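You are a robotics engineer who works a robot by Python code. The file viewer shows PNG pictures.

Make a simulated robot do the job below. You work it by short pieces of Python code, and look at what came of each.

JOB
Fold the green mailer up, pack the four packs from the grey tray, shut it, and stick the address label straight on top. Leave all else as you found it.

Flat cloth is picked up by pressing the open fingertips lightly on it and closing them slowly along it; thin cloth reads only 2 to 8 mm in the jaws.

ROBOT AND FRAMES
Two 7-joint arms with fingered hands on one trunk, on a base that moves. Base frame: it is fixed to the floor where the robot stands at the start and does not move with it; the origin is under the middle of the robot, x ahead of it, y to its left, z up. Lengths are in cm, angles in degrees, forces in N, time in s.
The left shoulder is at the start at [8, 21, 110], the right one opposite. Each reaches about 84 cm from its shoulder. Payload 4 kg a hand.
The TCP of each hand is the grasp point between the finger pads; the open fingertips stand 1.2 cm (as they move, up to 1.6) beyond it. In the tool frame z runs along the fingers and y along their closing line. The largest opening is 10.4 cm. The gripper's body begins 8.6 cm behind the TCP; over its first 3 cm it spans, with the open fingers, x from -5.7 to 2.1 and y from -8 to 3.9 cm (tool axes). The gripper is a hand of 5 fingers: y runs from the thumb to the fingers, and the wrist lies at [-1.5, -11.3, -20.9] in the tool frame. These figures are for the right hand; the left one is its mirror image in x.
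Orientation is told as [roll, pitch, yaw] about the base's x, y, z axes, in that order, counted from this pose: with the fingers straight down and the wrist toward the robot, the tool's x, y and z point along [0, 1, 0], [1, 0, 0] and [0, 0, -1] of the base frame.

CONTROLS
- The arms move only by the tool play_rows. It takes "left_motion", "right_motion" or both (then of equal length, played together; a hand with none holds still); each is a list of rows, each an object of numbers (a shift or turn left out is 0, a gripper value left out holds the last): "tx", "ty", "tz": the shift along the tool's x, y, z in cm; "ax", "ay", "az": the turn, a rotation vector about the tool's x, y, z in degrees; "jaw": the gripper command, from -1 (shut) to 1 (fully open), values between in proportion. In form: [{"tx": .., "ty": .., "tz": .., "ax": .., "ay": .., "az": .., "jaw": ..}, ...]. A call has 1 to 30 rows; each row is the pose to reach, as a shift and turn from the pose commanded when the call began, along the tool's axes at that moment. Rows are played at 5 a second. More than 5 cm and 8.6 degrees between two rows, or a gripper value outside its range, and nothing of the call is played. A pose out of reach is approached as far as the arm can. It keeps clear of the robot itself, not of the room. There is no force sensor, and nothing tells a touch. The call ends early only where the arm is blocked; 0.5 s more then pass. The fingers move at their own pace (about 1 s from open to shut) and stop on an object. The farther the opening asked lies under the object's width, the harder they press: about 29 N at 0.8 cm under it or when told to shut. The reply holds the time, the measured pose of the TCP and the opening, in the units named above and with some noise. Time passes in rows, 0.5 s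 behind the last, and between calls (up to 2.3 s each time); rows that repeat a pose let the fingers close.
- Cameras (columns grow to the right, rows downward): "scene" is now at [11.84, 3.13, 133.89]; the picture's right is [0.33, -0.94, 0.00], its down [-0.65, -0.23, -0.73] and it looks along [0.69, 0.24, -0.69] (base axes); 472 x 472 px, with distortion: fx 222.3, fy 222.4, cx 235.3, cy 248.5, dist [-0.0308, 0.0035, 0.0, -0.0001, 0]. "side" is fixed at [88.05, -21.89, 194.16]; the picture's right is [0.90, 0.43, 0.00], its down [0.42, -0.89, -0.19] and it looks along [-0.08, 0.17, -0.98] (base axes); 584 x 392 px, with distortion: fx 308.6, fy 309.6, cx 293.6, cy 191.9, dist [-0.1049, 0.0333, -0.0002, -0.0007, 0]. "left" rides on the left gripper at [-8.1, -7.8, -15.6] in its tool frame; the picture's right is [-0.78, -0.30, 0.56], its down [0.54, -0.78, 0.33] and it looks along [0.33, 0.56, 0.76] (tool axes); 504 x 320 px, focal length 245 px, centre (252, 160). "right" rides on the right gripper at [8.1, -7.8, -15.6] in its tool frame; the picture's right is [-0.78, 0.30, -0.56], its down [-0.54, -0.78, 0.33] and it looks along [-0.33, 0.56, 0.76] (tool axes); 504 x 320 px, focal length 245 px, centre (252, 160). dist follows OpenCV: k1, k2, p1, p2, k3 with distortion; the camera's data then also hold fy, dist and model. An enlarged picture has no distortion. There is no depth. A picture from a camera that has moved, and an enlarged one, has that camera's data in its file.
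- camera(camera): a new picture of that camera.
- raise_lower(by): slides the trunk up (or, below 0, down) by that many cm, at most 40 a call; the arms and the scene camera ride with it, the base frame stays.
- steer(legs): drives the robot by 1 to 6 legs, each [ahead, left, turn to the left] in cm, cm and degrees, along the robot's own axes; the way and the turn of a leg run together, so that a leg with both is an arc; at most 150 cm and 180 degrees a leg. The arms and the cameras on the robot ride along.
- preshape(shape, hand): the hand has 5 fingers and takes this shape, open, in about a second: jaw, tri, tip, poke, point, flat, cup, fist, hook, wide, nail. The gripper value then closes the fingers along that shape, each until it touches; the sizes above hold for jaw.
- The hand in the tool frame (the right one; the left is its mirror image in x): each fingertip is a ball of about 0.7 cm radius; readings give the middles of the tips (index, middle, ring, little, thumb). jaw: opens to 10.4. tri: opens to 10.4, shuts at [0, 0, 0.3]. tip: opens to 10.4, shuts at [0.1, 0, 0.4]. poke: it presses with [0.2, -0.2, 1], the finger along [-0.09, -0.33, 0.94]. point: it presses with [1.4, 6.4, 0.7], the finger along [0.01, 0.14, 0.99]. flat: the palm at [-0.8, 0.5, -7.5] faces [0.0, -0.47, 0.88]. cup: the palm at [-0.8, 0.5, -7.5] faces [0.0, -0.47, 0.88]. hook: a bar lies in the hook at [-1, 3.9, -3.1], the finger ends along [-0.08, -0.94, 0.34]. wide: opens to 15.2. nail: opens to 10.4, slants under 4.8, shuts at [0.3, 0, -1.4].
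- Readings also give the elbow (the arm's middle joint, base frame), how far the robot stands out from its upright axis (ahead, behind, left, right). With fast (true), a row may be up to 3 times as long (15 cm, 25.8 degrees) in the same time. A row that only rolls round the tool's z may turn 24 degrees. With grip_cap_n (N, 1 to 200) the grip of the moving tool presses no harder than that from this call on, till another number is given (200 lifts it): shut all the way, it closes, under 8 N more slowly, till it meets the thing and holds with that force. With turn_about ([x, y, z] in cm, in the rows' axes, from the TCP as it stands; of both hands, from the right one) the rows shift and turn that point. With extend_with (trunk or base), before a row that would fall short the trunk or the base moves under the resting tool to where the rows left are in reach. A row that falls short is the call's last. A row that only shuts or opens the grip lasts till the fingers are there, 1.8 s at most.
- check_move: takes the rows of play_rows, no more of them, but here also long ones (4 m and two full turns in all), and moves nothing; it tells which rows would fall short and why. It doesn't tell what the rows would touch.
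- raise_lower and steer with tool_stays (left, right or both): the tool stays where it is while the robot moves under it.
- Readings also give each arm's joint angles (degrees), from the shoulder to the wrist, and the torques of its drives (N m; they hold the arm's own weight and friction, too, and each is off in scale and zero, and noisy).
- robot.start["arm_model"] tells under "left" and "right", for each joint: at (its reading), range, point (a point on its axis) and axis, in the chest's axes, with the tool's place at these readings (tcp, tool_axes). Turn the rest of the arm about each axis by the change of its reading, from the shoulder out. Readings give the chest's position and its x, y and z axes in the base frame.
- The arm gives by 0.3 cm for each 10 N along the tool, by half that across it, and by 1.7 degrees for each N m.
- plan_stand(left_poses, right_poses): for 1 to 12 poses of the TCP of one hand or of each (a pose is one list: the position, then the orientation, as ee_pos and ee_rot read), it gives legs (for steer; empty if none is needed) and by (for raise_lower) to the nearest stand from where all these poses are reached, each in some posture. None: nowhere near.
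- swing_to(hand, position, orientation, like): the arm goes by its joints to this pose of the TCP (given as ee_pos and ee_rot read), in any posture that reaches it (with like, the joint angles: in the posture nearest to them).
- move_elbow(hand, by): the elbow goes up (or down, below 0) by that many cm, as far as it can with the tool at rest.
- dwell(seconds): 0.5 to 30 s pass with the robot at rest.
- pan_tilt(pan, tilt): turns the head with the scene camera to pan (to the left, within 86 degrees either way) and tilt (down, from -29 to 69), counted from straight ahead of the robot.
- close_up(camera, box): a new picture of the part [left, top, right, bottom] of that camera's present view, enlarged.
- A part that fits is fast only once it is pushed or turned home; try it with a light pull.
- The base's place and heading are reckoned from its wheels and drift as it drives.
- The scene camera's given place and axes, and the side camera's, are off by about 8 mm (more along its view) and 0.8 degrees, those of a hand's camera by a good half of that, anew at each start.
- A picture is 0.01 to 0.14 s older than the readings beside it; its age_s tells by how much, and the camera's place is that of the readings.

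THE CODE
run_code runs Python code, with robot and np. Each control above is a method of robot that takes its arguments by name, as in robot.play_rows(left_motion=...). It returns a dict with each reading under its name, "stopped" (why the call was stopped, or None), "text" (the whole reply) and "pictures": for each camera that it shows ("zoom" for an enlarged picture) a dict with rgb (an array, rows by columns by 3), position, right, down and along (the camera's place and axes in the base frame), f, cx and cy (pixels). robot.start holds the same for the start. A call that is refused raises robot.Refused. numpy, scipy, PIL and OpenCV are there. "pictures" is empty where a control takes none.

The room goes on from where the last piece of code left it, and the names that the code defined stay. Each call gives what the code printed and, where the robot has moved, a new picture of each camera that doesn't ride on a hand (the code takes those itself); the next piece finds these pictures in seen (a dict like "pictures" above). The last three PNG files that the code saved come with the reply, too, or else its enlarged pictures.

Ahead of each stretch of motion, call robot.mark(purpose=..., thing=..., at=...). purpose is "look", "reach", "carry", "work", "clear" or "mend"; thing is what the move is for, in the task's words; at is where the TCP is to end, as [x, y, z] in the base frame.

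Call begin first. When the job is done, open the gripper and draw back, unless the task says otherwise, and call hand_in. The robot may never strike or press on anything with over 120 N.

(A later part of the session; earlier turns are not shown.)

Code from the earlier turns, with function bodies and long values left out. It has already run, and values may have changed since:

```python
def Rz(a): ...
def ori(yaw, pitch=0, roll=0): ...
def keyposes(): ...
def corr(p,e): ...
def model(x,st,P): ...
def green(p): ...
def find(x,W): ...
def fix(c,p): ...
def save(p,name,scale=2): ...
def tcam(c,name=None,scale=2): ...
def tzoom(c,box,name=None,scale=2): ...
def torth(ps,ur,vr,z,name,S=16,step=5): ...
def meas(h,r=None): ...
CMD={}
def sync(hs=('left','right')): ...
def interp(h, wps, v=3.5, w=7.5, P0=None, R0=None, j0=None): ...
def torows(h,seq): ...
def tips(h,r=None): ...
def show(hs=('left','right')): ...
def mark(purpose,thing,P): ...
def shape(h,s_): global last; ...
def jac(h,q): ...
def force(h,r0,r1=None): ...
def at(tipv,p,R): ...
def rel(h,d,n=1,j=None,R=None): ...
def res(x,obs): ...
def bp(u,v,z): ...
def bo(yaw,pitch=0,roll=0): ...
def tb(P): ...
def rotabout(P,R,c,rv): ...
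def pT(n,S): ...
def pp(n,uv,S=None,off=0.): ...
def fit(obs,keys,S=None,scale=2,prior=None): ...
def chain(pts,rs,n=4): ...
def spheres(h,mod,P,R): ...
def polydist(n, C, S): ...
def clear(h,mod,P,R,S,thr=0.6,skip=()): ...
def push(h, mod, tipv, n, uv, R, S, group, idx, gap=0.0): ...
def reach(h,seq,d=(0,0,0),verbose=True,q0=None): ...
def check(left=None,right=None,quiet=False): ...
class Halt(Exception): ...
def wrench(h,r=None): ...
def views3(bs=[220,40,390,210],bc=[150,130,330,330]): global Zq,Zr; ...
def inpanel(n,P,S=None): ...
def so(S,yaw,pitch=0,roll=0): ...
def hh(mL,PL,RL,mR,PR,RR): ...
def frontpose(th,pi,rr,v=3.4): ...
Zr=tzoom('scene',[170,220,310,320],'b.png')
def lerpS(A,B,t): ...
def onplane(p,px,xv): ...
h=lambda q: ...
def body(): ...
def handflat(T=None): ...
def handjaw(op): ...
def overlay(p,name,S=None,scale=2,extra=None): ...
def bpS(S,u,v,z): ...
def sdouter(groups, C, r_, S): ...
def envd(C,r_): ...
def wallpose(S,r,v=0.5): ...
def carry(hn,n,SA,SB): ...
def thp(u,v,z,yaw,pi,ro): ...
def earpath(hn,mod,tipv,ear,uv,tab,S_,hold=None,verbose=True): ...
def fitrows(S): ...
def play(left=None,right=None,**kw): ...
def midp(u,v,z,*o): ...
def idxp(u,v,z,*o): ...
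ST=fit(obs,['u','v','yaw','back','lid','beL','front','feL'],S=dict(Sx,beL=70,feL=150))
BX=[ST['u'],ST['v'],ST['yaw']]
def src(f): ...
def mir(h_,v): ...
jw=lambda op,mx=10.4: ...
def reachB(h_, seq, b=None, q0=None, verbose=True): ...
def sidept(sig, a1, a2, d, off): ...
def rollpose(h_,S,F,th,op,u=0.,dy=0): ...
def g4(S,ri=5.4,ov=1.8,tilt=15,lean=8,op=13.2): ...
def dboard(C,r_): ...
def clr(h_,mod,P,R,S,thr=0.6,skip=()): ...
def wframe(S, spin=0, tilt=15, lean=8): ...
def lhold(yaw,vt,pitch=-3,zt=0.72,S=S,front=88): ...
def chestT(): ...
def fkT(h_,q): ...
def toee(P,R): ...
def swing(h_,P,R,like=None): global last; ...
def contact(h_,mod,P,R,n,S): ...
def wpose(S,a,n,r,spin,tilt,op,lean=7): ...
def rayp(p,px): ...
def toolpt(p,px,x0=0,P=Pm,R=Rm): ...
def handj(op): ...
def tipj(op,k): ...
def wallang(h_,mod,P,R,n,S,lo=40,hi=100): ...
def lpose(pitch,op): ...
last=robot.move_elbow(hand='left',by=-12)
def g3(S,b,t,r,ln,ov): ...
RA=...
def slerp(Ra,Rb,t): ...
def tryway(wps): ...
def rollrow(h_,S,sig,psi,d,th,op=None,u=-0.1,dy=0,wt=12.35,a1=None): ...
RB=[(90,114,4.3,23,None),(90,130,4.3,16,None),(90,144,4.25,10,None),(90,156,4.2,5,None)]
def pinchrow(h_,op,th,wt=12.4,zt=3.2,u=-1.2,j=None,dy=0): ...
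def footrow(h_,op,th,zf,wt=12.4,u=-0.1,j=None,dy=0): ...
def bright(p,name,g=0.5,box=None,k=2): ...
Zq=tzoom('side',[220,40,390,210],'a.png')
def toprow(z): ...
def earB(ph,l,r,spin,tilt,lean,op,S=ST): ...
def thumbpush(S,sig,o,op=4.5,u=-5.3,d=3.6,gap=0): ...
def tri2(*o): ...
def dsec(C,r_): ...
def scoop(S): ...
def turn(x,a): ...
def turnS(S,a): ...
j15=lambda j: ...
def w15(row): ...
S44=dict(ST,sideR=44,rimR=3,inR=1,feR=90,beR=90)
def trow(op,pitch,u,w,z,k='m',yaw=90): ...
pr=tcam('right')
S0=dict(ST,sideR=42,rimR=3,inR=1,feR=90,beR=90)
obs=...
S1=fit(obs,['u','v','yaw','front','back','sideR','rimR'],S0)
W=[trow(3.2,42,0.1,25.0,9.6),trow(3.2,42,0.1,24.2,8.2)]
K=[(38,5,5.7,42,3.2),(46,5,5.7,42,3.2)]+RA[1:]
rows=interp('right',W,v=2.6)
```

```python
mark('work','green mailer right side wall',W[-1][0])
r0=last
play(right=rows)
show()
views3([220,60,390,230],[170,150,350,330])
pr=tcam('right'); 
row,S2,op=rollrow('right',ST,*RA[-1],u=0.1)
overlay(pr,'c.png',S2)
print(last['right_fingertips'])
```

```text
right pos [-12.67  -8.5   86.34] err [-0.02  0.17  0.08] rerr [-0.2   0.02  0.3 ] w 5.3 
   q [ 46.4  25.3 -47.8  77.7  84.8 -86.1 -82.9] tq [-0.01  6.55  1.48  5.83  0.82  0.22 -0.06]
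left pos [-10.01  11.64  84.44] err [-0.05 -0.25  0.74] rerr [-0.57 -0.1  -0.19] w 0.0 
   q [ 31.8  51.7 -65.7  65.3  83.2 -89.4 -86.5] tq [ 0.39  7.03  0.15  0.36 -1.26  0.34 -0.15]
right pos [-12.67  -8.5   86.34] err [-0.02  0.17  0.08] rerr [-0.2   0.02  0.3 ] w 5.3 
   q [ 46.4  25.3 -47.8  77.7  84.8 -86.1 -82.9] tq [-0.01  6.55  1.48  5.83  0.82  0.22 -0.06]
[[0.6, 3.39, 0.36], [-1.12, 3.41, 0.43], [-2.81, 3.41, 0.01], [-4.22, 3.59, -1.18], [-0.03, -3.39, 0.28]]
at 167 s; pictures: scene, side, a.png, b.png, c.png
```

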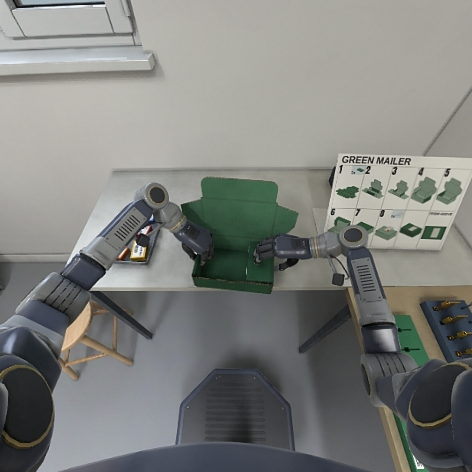

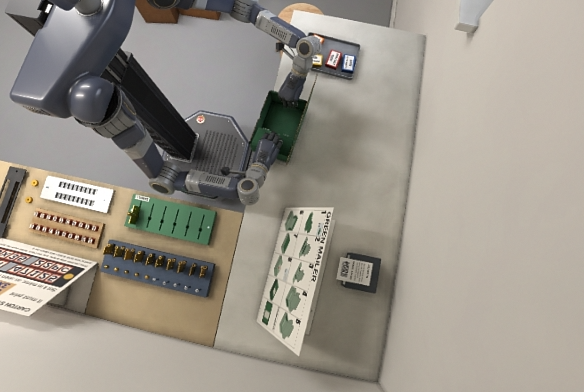

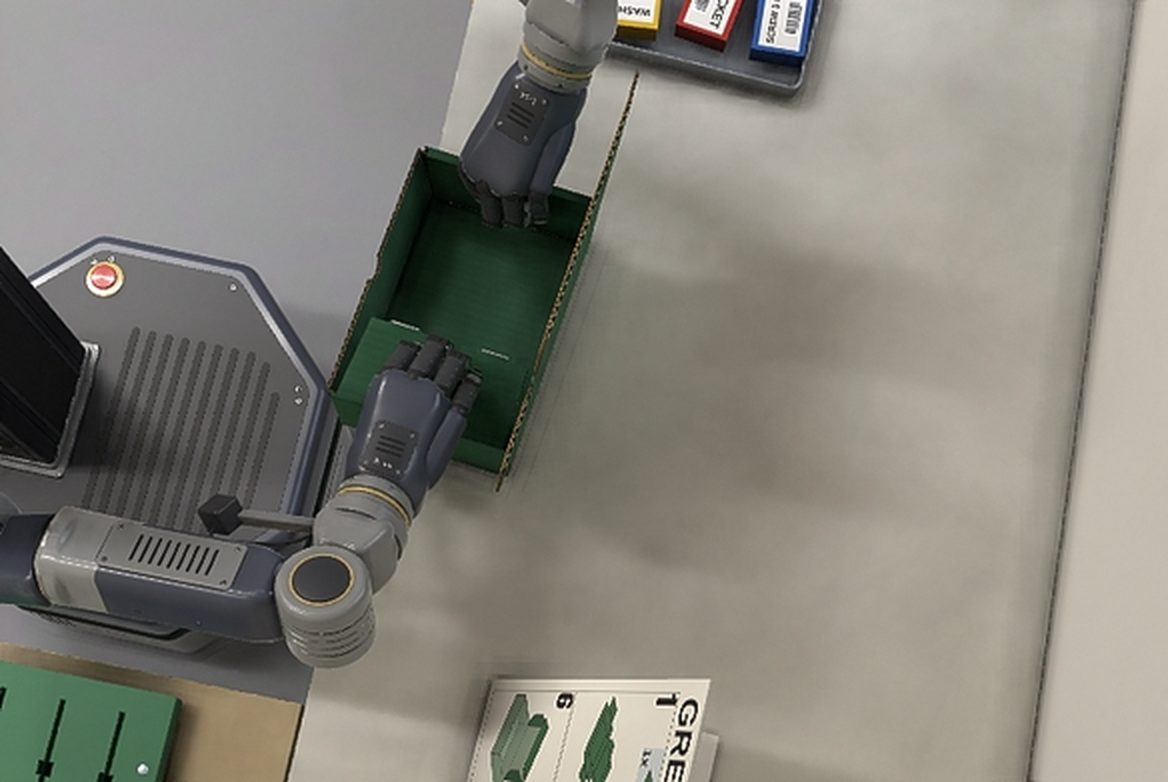

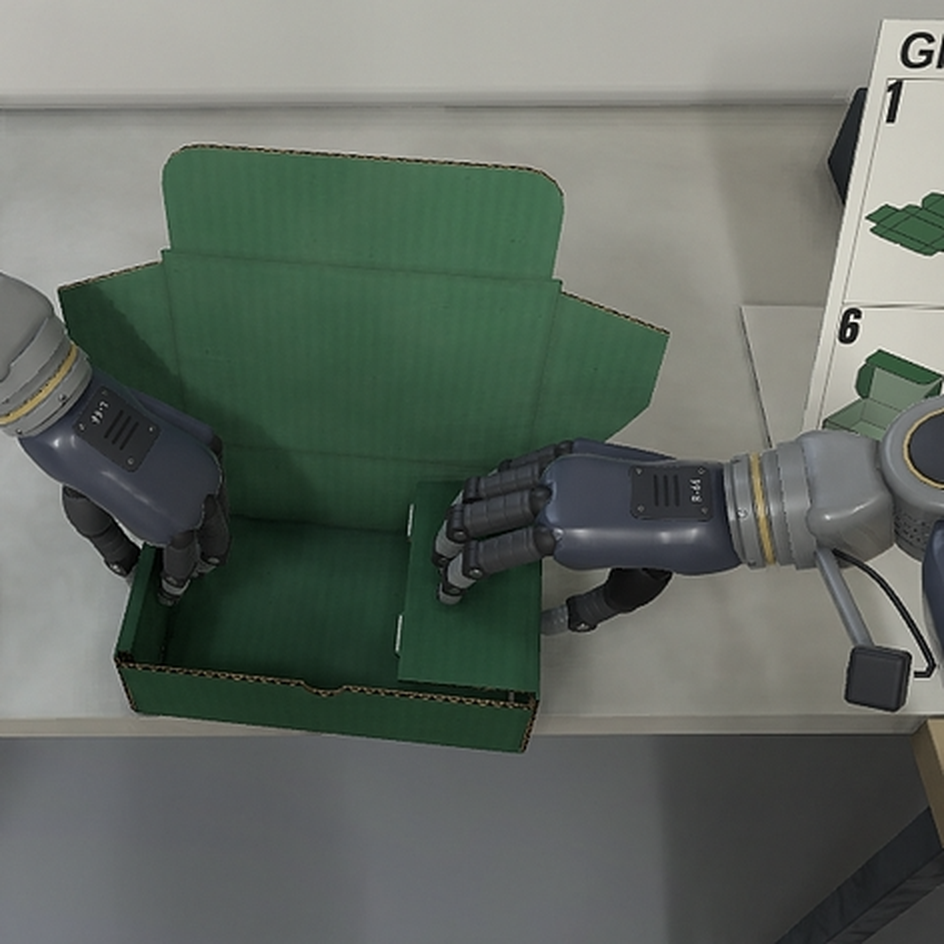

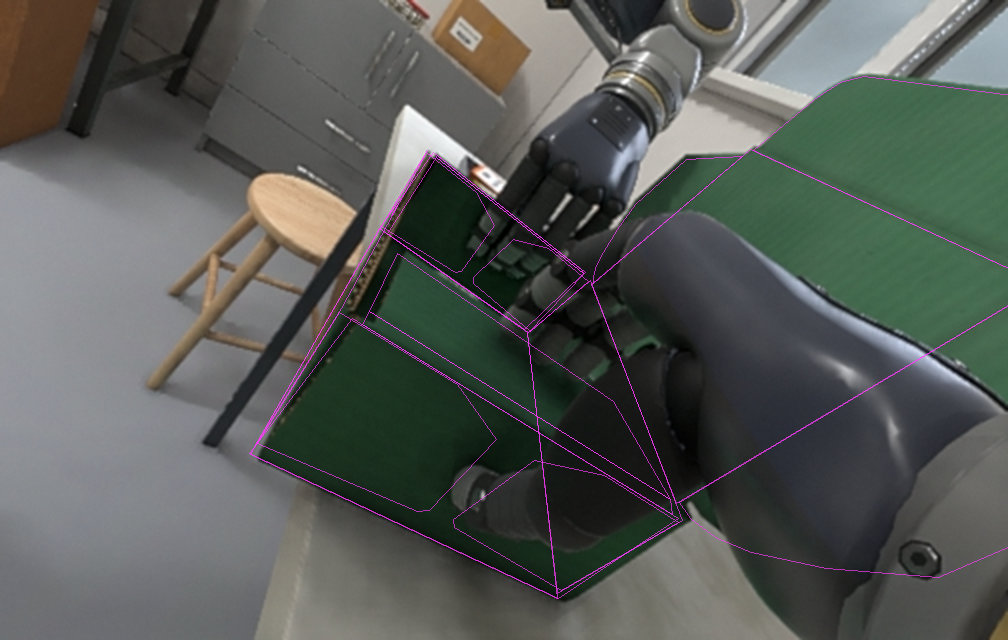

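```python
W=[]
for k in RB[:3]:
    row,S2,op=rollrow('right',ST,*k,u=0.1,wt=12.45);W.append(w15(row)+(3,))
for op,th,zf,psi,n in [(3.0,1,2.7,154,2),(3.0,-6,1.7,160,1),(3.0,-11,1.05,163,2)]:
    row=footrow('right',op,th,zf,wt=12.45,u=0.1);S2=dict(ST,sideR=90,rimR=90,inR=psi-90);W.append(w15(row)+(n,))
    print(op,th,row[0].round(1),'m',tb(row[0]+row[1]@tipj(op,'m')).round(1),'t',tb(row[0]+row[1]@tipj(op,'t')).round(1),clr('right',handj(op),row[0],row[1],S2,0.8),hh(handj(0),*meas('left'),handj(op),row[0],row[1]))
W2=[]
for op,th,zf,psi in [(2.4,-10,1.05,168),(1.8,-7,1.05,173),(1.2,-4,1.05,178),(0.9,-1,1.05,180)]:
    row=footrow('right',op,th,zf,wt=12.4,u=0.1,j=-1);S2=dict(ST,sideR=90,rimR=90,inR=psi-90);W2.append(w15(row)+(3,))
    print(op,th,row[0].round(1),'m',tb(row[0]+row[1]@tipj(op,'m')).round(1),'t',tb(row[0]+row[1]@tipj(op,'t')).round(1),clr('right',handj(op),row[0],row[1],S2,0.8),hh(handj(0),*meas('left'),handj(op),row[0],row[1]))
rows=interp('right',W);print(len(rows),check(right=interp('right',W+W2)))
```

```text
3.0 1 [-12.7  -9.5  83.3] m [ 0.1 -8.   2.7] t [ -1.  -12.4   2.7] {'feR': (0.35, 93), 'sideR': (0.1, 93), 'inR': (-0.15, 38)} 12.72
3.0 -6 [-12.7  -9.5  82.6] m [ 0.1 -8.   1.7] t [ -1.  -12.4   2.3] {'feR': (0.35, 93), 'sideR': (0.1, 93), 'inR': (0.0, 38)} 12.36
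3.0 -11 [-12.7  -9.5  82.2] m [ 0.1 -8.1  1. ] t [ -1.  -12.5   2. ] {'base': (0.33, 38), 'feR': (0.35, 93), 'sideR': (0.1, 93), 'rimR': (0.62, 85), 'inR': (0.06, 38), 'table': (0.53, 38)} 12.19
2.4 -10 [-12.8  -9.7  82.1] m [ 0.1 -8.6  1. ] t [ -1.  -12.4   1.8] {'base': (0.33, 38), 'feR': (0.3, 93), 'sideR': (0.05, 93), 'inR': (0.11, 51), 'table': (0.53, 38)} 12.59
1.8 -7 [-12.8 -10.   81.9] m [ 0.1 -9.1  1. ] t [ -1.  -12.4   1.6] {'base': (0.33, 38), 'feR': (0.3, 93), 'sideR': (0.05, 93), 'inR': (0.1, 38), 'table': (0.53, 38)} 13.27
1.2 -4 [-12.8 -10.3  81.8] m [ 0.1 -9.7  1. ] t [ -1.  -12.4   1.3] {'base': (0.33, 38), 'feR': (0.3, 93), 'beR': (0.72, 51), 'sideR': (0.05, 93), 'inR': (0.05, 38), 'table': (0.53, 38)} 13.95
0.9 -1 [-12.9 -10.5  81.8] m [  0.1 -10.    1. ] t [ -1.  -12.4   1.2] {'base': (0.33, 38), 'feR': (0.3, 93), 'beR': (0.45, 51), 'sideR': (0.05, 93), 'rimR': (0.52, 68), 'inR': (-0.03, 51), 'table': (0.53, 38)} 14.4
14 True
at 167 s; pictures: scene, side
```

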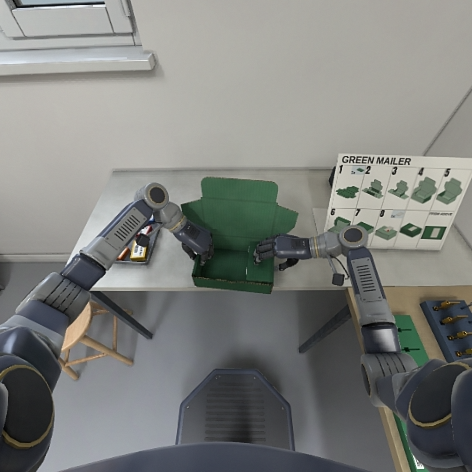

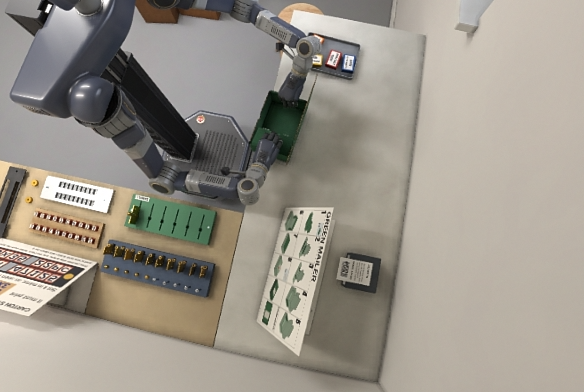

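```python
def stepj(h_,W,**kw):
    out=[];P0,R0=CMD[h_][0],CMD[h_][1]
    for wp in W:
        s=interp(h_,[wp],P0=P0,R0=R0,j0=wp[2],**kw);out+=s;P0,R0=s[-1][0],s[-1][1]
    return out
W[2]=W[2][:2]+(jw(3.35,15.2),3)
rows=stepj('right',W)
mark('work','green mailer right inner wall',W[-1][0])
r0=last
play(right=rows)
show();print(force('right',r0))
views3([220,60,390,230],[170,170,320,320])
pr=tcam('right'); 
overlay(pr,'c.png',dict(ST,sideR=90,rimR=90,inR=73))
print(last['right_fingertips'])
```

```text
right pos [-12.77  -9.39  82.22] err [-0.02  0.09  0.07] rerr [ 0.18 -0.22  0.34] w 2.72 
   q [ 34.9  36.1 -61.1  84.3  53.1 -86.4 -54.4] tq [ 1.4   7.72  2.24  4.07 -0.18 -0.38 -0.07]
left pos [-10.01  11.65  84.44] err [-0.05 -0.24  0.74] rerr [-0.67 -0.06 -0.19] w 0.0 
   q [ 31.8  51.7 -65.7  65.3  83.2 -89.4 -86.5] tq [ 0.7   6.79  0.26  0.58 -1.43  0.23 -0.14]
right pos [-12.77  -9.39  82.22] err [-0.02  0.09  0.07] rerr [ 0.18 -0.22  0.34] w 2.72 
   q [ 34.9  36.1 -61.1  84.3  53.1 -86.4 -54.4] tq [ 1.4   7.72  2.24  4.07 -0.18 -0.38 -0.07]
[-1.5   4.45  2.19]
[[0.52, 2.07, 0.44], [-1.09, 2.01, 0.38], [-2.85, 2.28, 0.07], [-4.22, 1.85, -1.2], [0.03, -2.18, 0.34]]
at 170 s; pictures: scene, side, a.png, b.png, c.png
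```

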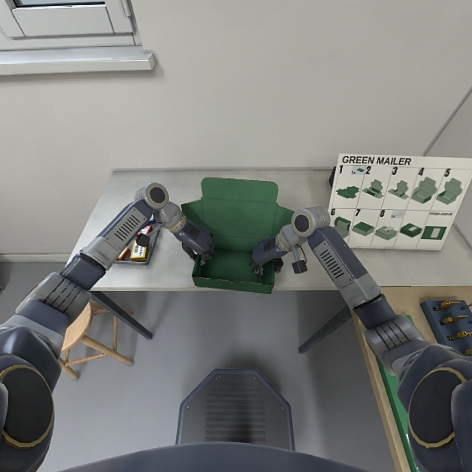

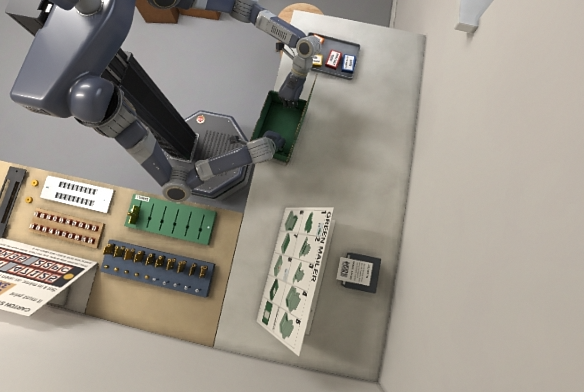

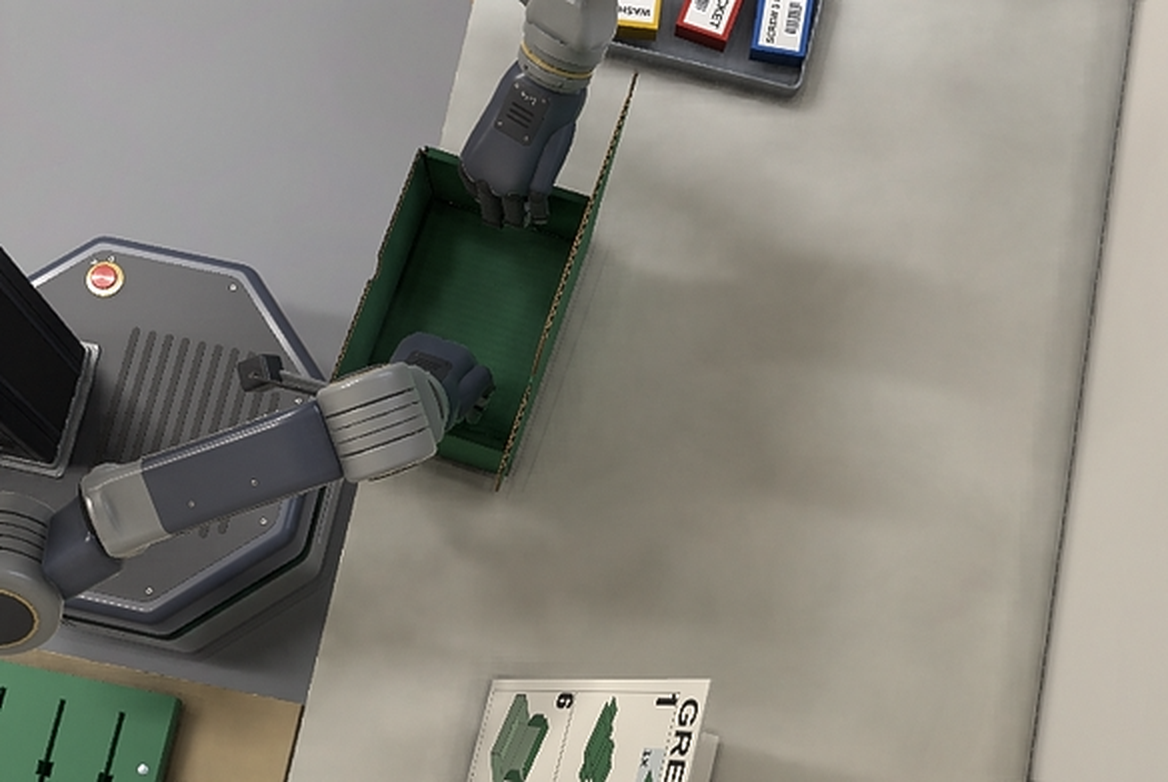

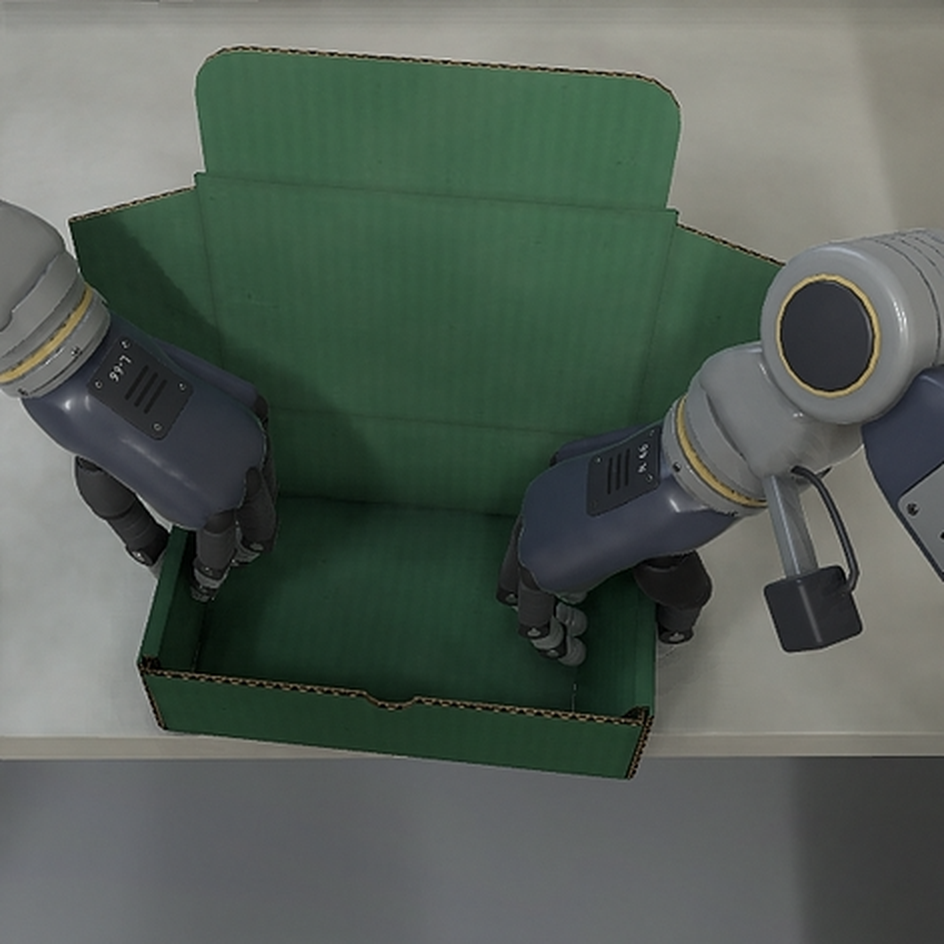

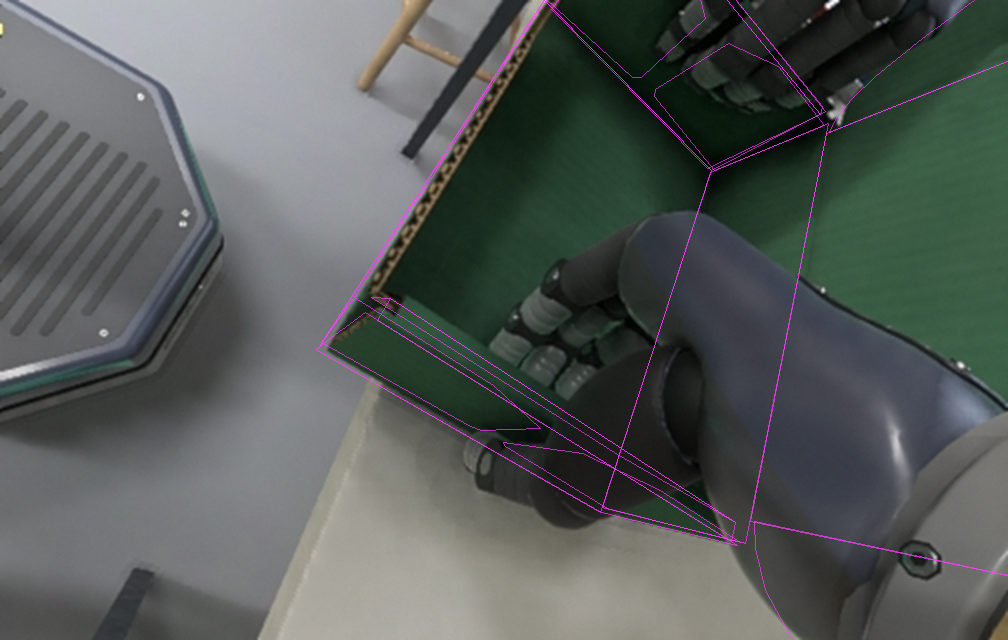

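```python
W2=[w[:2]+(-1.0,3) for w in W2]
rows=stepj('right',W2)
mark('work','green mailer right inner wall',W2[-1][0])
play(right=rows)
show();print(force('right',r0))
print(last['text'][:400])
views3([240,80,340,180],[220,220,310,310])
pr=tcam('right'); bright(pr,'c.png',1.6)
print(last['right_fingertips'])
```

```text
right pos [-12.72 -10.42  82.07] err [0.15 0.06 0.3 ] rerr [-0.21 -0.08  0.4 ] w 1.17 
   q [ 41.3  31.7 -58.2  83.8  59.4 -85.1 -64.3] tq [ 0.43  6.16  1.93  3.43  0.17  0.66 -0.09]
left pos [-10.    11.68  84.43] err [-0.04 -0.21  0.73] rerr [-0.57 -0.1  -0.19] w 0.0 
   q [ 31.8  51.7 -65.7  65.2  83.2 -89.4 -86.6] tq [ 0.17  6.83  0.31  0.51 -1.13  0.22 -0.15]
right pos [-12.72 -10.42  82.07] err [0.15 0.06 0.3 ] rerr [-0.21 -0.08  0.4 ] w 1.17 
   q [ 41.3  31.7 -58.2  83.8  59.4 -85.1 -64.3] tq [ 0.43  6.16  1.93  3.43  0.17  0.66 -0.09]
[-3.96  0.45  7.1 ]
clock: 173.0
left_ee_pos: [60.99, 28.48, 84.43]
left_ee_rot: [0.3, -0.5, -97.9]
left_gripper_width: 0.0
left_shape: jaw
left_fingertips: [[-0.54, 0.57, 0.51], [1.27, 0.22, 0.25], [2.77, -0.3, 0.0], [4.17, 0.14, -1.18], [-0.37, -1.34, 0.17]]
left_joint angles: [31.8, 51.7, -65.7, 65.2, 83.2, -89.4, -86.6]
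left_joint torques: [0.17, 6.83, 0.31, 0.51, -1.13, 0.22, -0.15]
left_elbow: [34.71, 46.74, 10
[[0.25, 1.13, 0.33], [-1.09, 1.17, 0.24], [-2.69, 1.16, -0.08], [-4.34, 1.16, -1.14], [-0.1, -0.68, -0.01]]
at 173 s; pictures: scene, side, a.png, b.png, c.png
```

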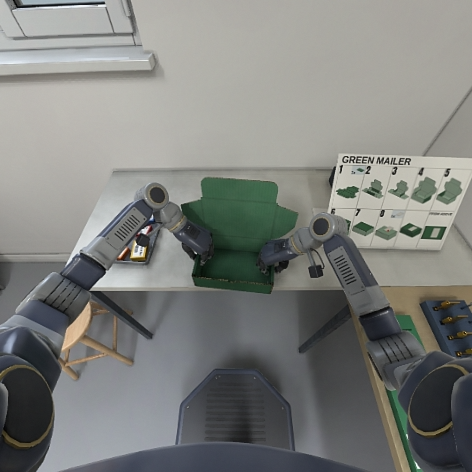

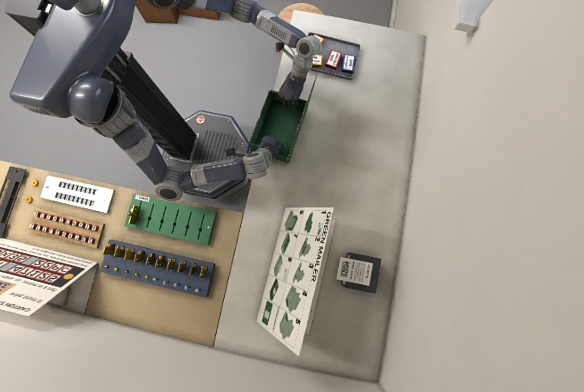

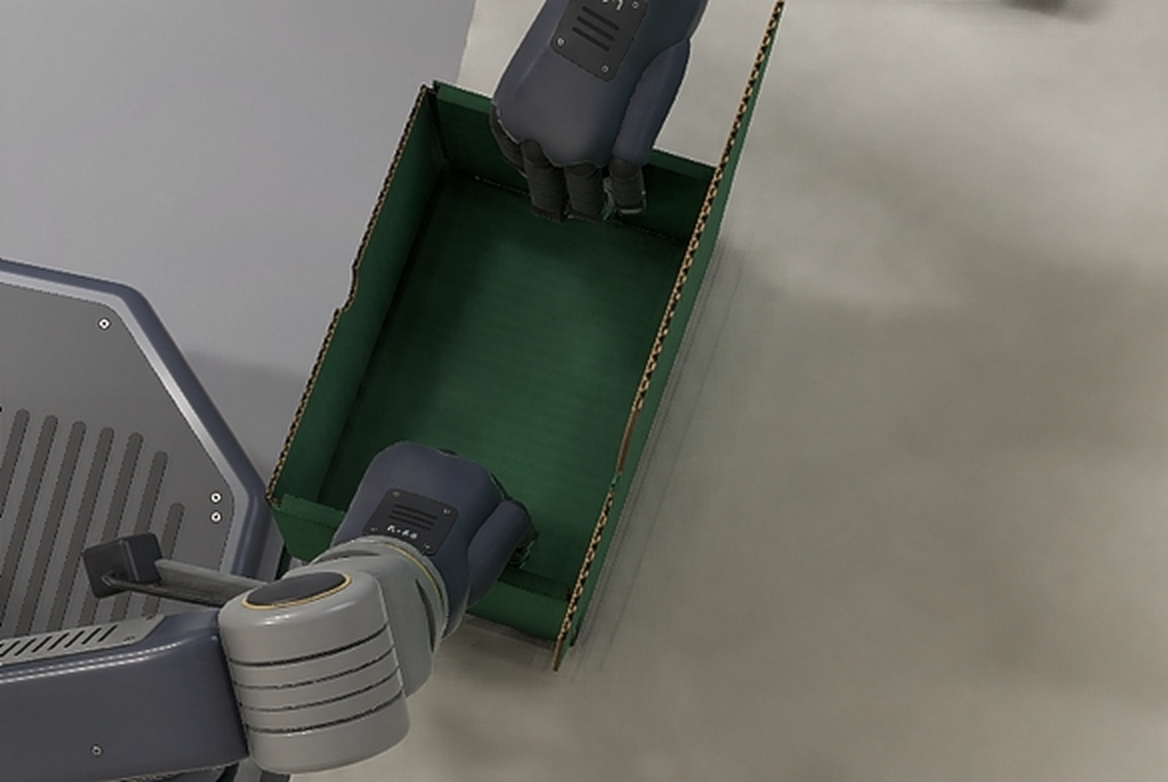

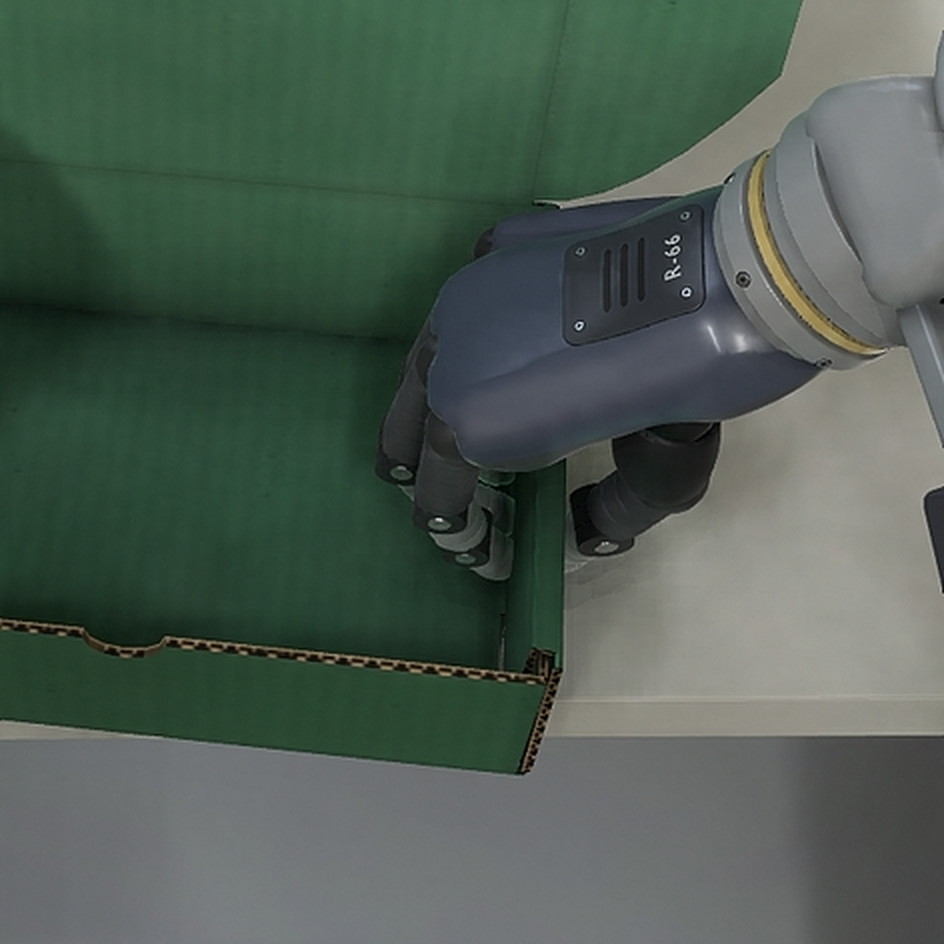

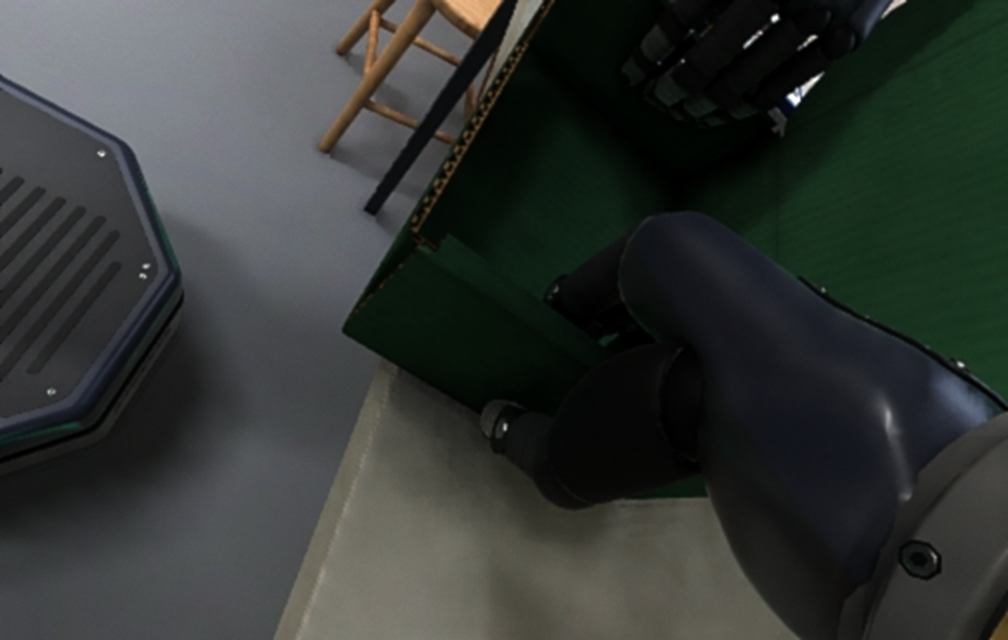

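```python
ST.update(sideR=90,rimR=90,inR=90)
def moved(P,R,b0,b1):
    Q=Rz(np.radians(b1[2]-b0[2]));c0=np.array([b0[0],b0[1],0]);c1=np.array([b1[0],b1[1],0]);return Q@(P-c0)+c1,Q@R
b0=np.array(BX,float);b1=np.array([-5.5,3.5,0.])
WW={}
for h_ in ('left','right'):
    Pm,Rm=meas(h_);P0=np.array([CMD[h_][0][0],CMD[h_][0][1],Pm[2]+0.25]);R0=CMD[h_][1]
    w=[(P0,R0,-1)]
    for t in (0.15,0.4,0.7,0.92,1): w.append(moved(P0,R0,b0,b0+(b1-b0)*t)+(-1,))
    w.append((w[-1][0]-[0,0,0.45],w[-1][1],-1))
    WW[h_]=interp(h_,w);print(h_,len(WW[h_]),WW[h_][-1][0])
print(check(**WW))
for h_ in WW: print(clr(h_,handj(0.5),WW[h_][-1][0],WW[h_][-1][1],dict(ST,u=b1[0],v=b1[1],yaw=0),1.0))
```

```text
left 7 [-6.26 14.88 84.23]
right 7 [-6.5  -7.68 81.87]
True
{'feL': (-0.21, 38), 'beL': (0.41, 51), 'sideL': (-0.05, 93), 'rimL': (0.83, 32), 'inL': (-0.48, 38)}
{'base': (0.44, 38), 'feR': (0.1, 93), 'beR': (0.26, 51), 'sideR': (-0.15, 93), 'rimR': (0.45, 68), 'inR': (-0.23, 38), 'table': (0.64, 38)}
at 173 s; pictures: scene, side
```

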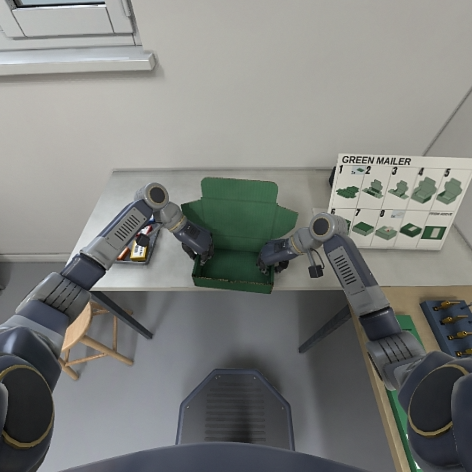

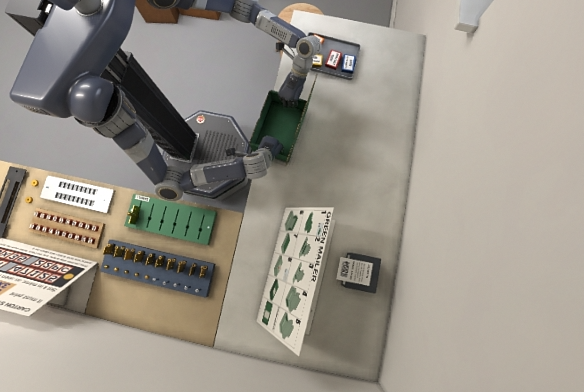

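```python
mark('carry','green mailer',WW['right'][-1][0])
play(**WW)
show()
views3([240,70,350,180],[160,150,320,310])
ST.update(u=b1[0],v=b1[1],yaw=0);BX[:]=b1;A=Rz(0)
overlay(Zr,'c.png',ST)
```

```text
left pos [-6.34 14.75 84.38] err [-0.07 -0.13  0.15] rerr [-0.51  0.03 -0.09] w 0.0 
   q [ 31.8  54.9 -64.   57.7  84.8 -87.5 -87.4] tq [ 0.83 10.38  2.65  2.14 -0.26 -0.08 -0.09]
right pos [-6.36 -7.47 82.08] err [0.14 0.2  0.21] rerr [-0.1 -0.2  0.4] w 1.08 
   q [ 25.7  45.  -54.6  63.8  69.  -80.6 -71.3] tq [ 1.09 10.53  2.87  3.67  0.09  0.06 -0.01]
left pos [-6.34 14.75 84.38] err [-0.07 -0.13  0.15] rerr [-0.51  0.03 -0.09] w 0.0 
   q [ 31.8  54.9 -64.   57.7  84.8 -87.5 -87.4] tq [ 0.83 10.38  2.65  2.14 -0.26 -0.08 -0.09]
right pos [-6.36 -7.47 82.08] err [0.14 0.2  0.21] rerr [-0.1 -0.2  0.4] w 1.08 
   q [ 25.7  45.  -54.6  63.8  69.  -80.6 -71.3] tq [ 1.09 10.53  2.87  3.67  0.09  0.06 -0.01]
at 175 s; pictures: scene, side, a.png, b.png, c.png
```

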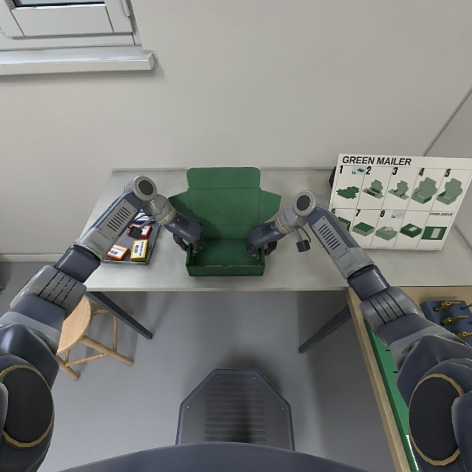

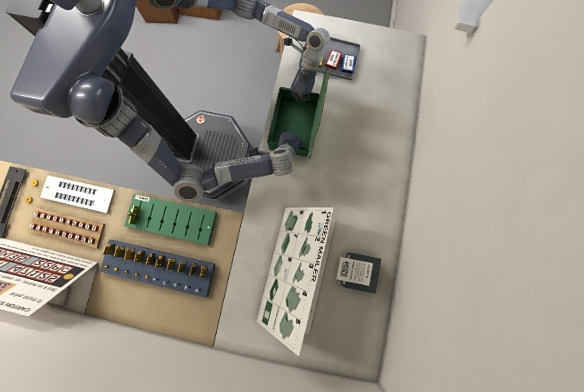

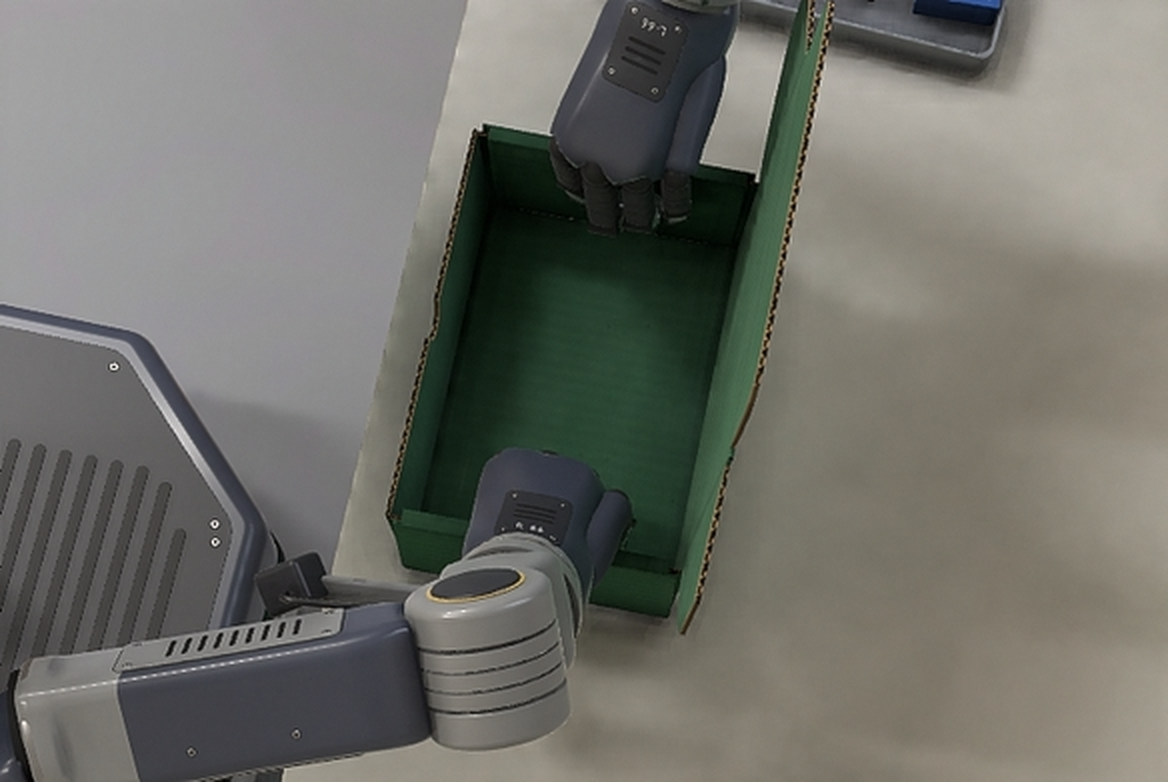

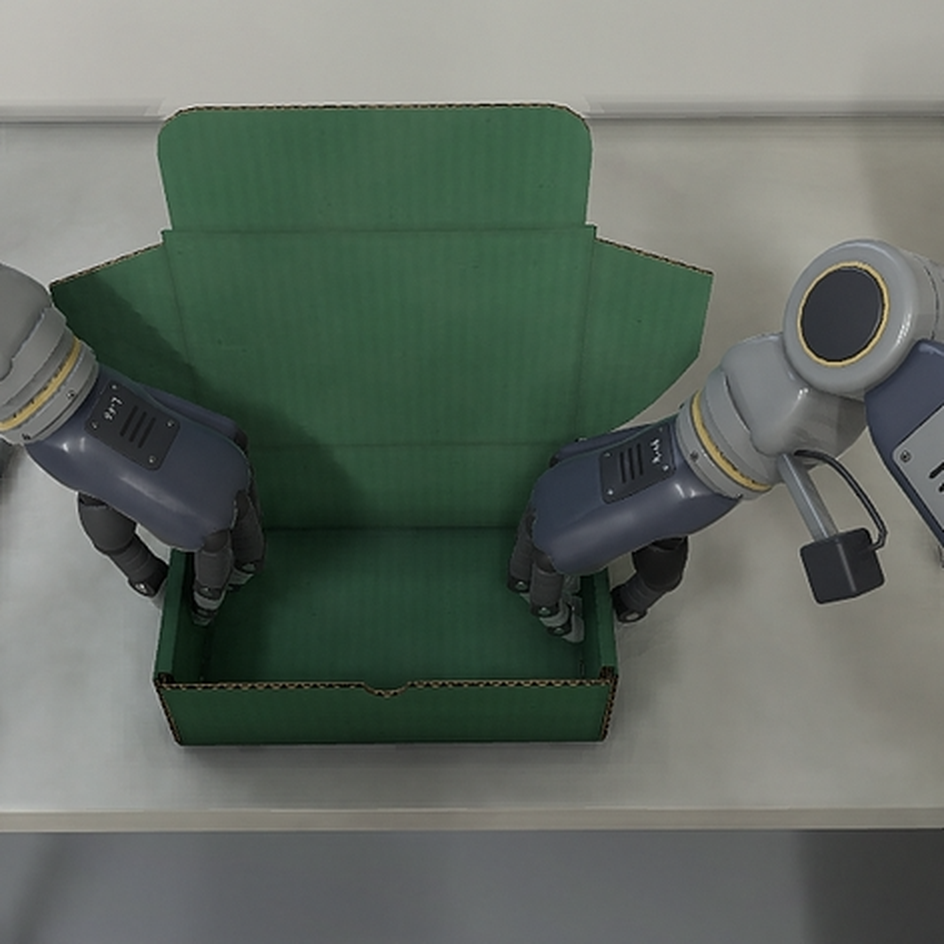

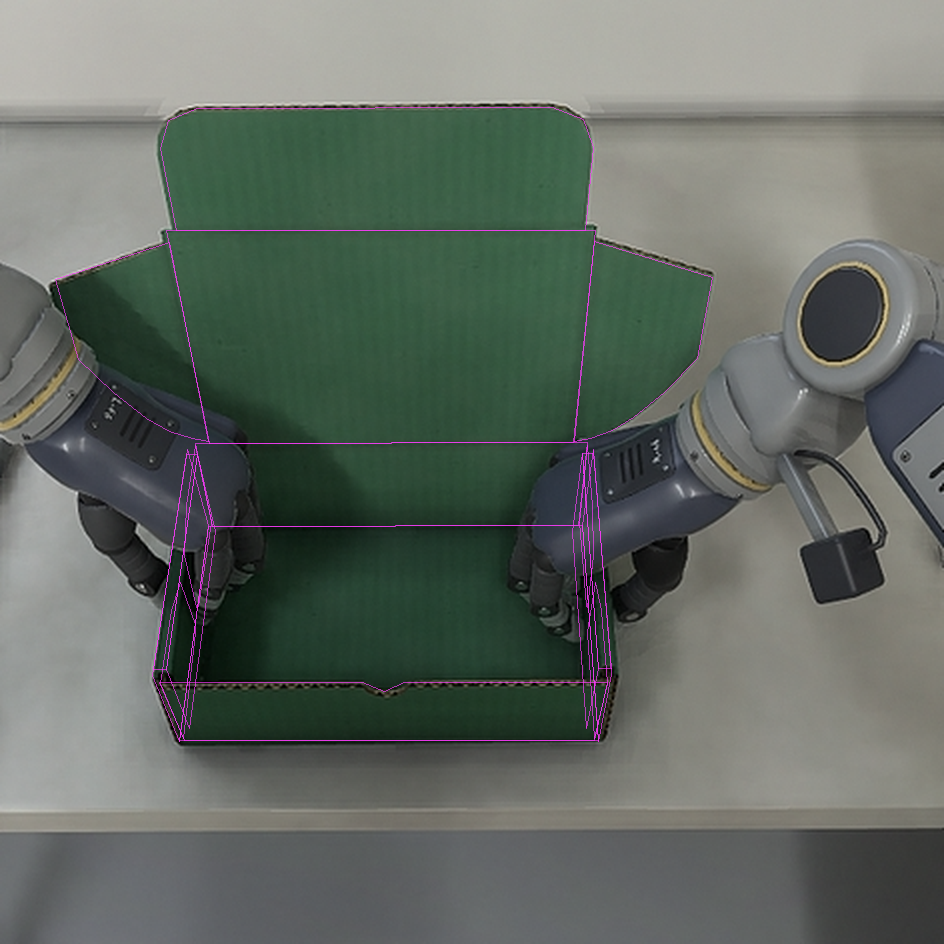

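```python
ST.update(u=-5.6,v=3.5,yaw=0);BX[:]=[-5.6,3.5,0]
P0,R0=CMD['right'][0],CMD['right'][1]
def rimrow(h_,op,th,w,z,u=0.0,dy=0):
    sg=1 if h_=='left' else -1;R=bo(-sg*(90-dy),th);return (at(mir(h_,tipj(op,'m')),bp(u,sg*w,z),R),R,jw(op,15.2 if h_=='right' else 10.4))
j=jw(2.4,15.2)
W=[(P0+[0.1,0.15,0.2],R0,j,2),(P0+[0.1,0.1,4.0],R0,j),rimrow('right',2.4,3,9.4,8.6),rimrow('right',2.4,6,11.2,8.7),rimrow('right',2.4,6,11.25,7.7),rimrow('right',2.4,6,11.25,6.7)+(2,)]
rows=stepj('right',W,v=4)
for r_ in rows: print(tb(r_[0]+r_[1]@tipj(2.4,'m')).round(1),clr('right',handj(2.4),r_[0],r_[1],ST,0.3))
assert check(right=rows)
mark('work','green mailer right inner wall top',W[-1][0])
r0=last
play(right=rows)
show();print(force('right',r0))
views3([250,85,340,175],[215,215,295,295])
pr=tcam('right'); bright(pr,'c.png',1.6)
```

```text
[ 0.2 -9.2  1.2] {}
[ 0.3 -9.1  1.3] {}
[ 0.3 -9.2  5.1] {}
[ 0.  -9.4  8.6] {}
[  0.  -11.2   8.7] {}
[  0.  -11.2   7.7] {'sideR': (-0.09, 38), 'rimR': (-0.12, 38), 'inR': (0.01, 38)}
[  0.  -11.2   7.2] {'feR': (0.28, 38), 'sideR': (-0.54, 38), 'rimR': (-0.62, 38), 'inR': (-0.33, 38)}
[  0.  -11.2   6.7] {'feR': (-0.18, 38), 'beR': (0.18, 64), 'sideR': (-0.62, 38), 'rimR': (-0.74, 64), 'inR': (-0.48, 50)}
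right pos [-6.65 -9.5  88.33] err [0.05 0.2  1.14] rerr [ 1.1  -0.2   0.08] w 2.52 
   q [ 31.1  46.5 -50.   68.8  76.5 -87.2 -71.8] tq [ 0.45  5.36 -1.28 -0.64 -2.23 -0.51 -0.47]
left pos [-6.26 14.76 84.37] err [ 0.   -0.12  0.14] rerr [-0.53 -0.07 -0.09] w 0.0 
   q [ 31.6  55.  -63.9  57.2  84.8 -87.3 -87.6] tq [ 0.4  10.34  2.34  2.5  -0.02 -0.64  0.03]
right pos [-6.65 -9.5  88.33] err [0.05 0.2  1.14] rerr [ 1.1  -0.2   0.08] w 2.52 
   q [ 31.1  46.5 -50.   68.8  76.5 -87.2 -71.8] tq [ 0.45  5.36 -1.28 -0.64 -2.23 -0.51 -0.47]
[-0.92 -1.13 17.6 ]
at 177 s; pictures: scene, side, a.png, b.png, c.png
```

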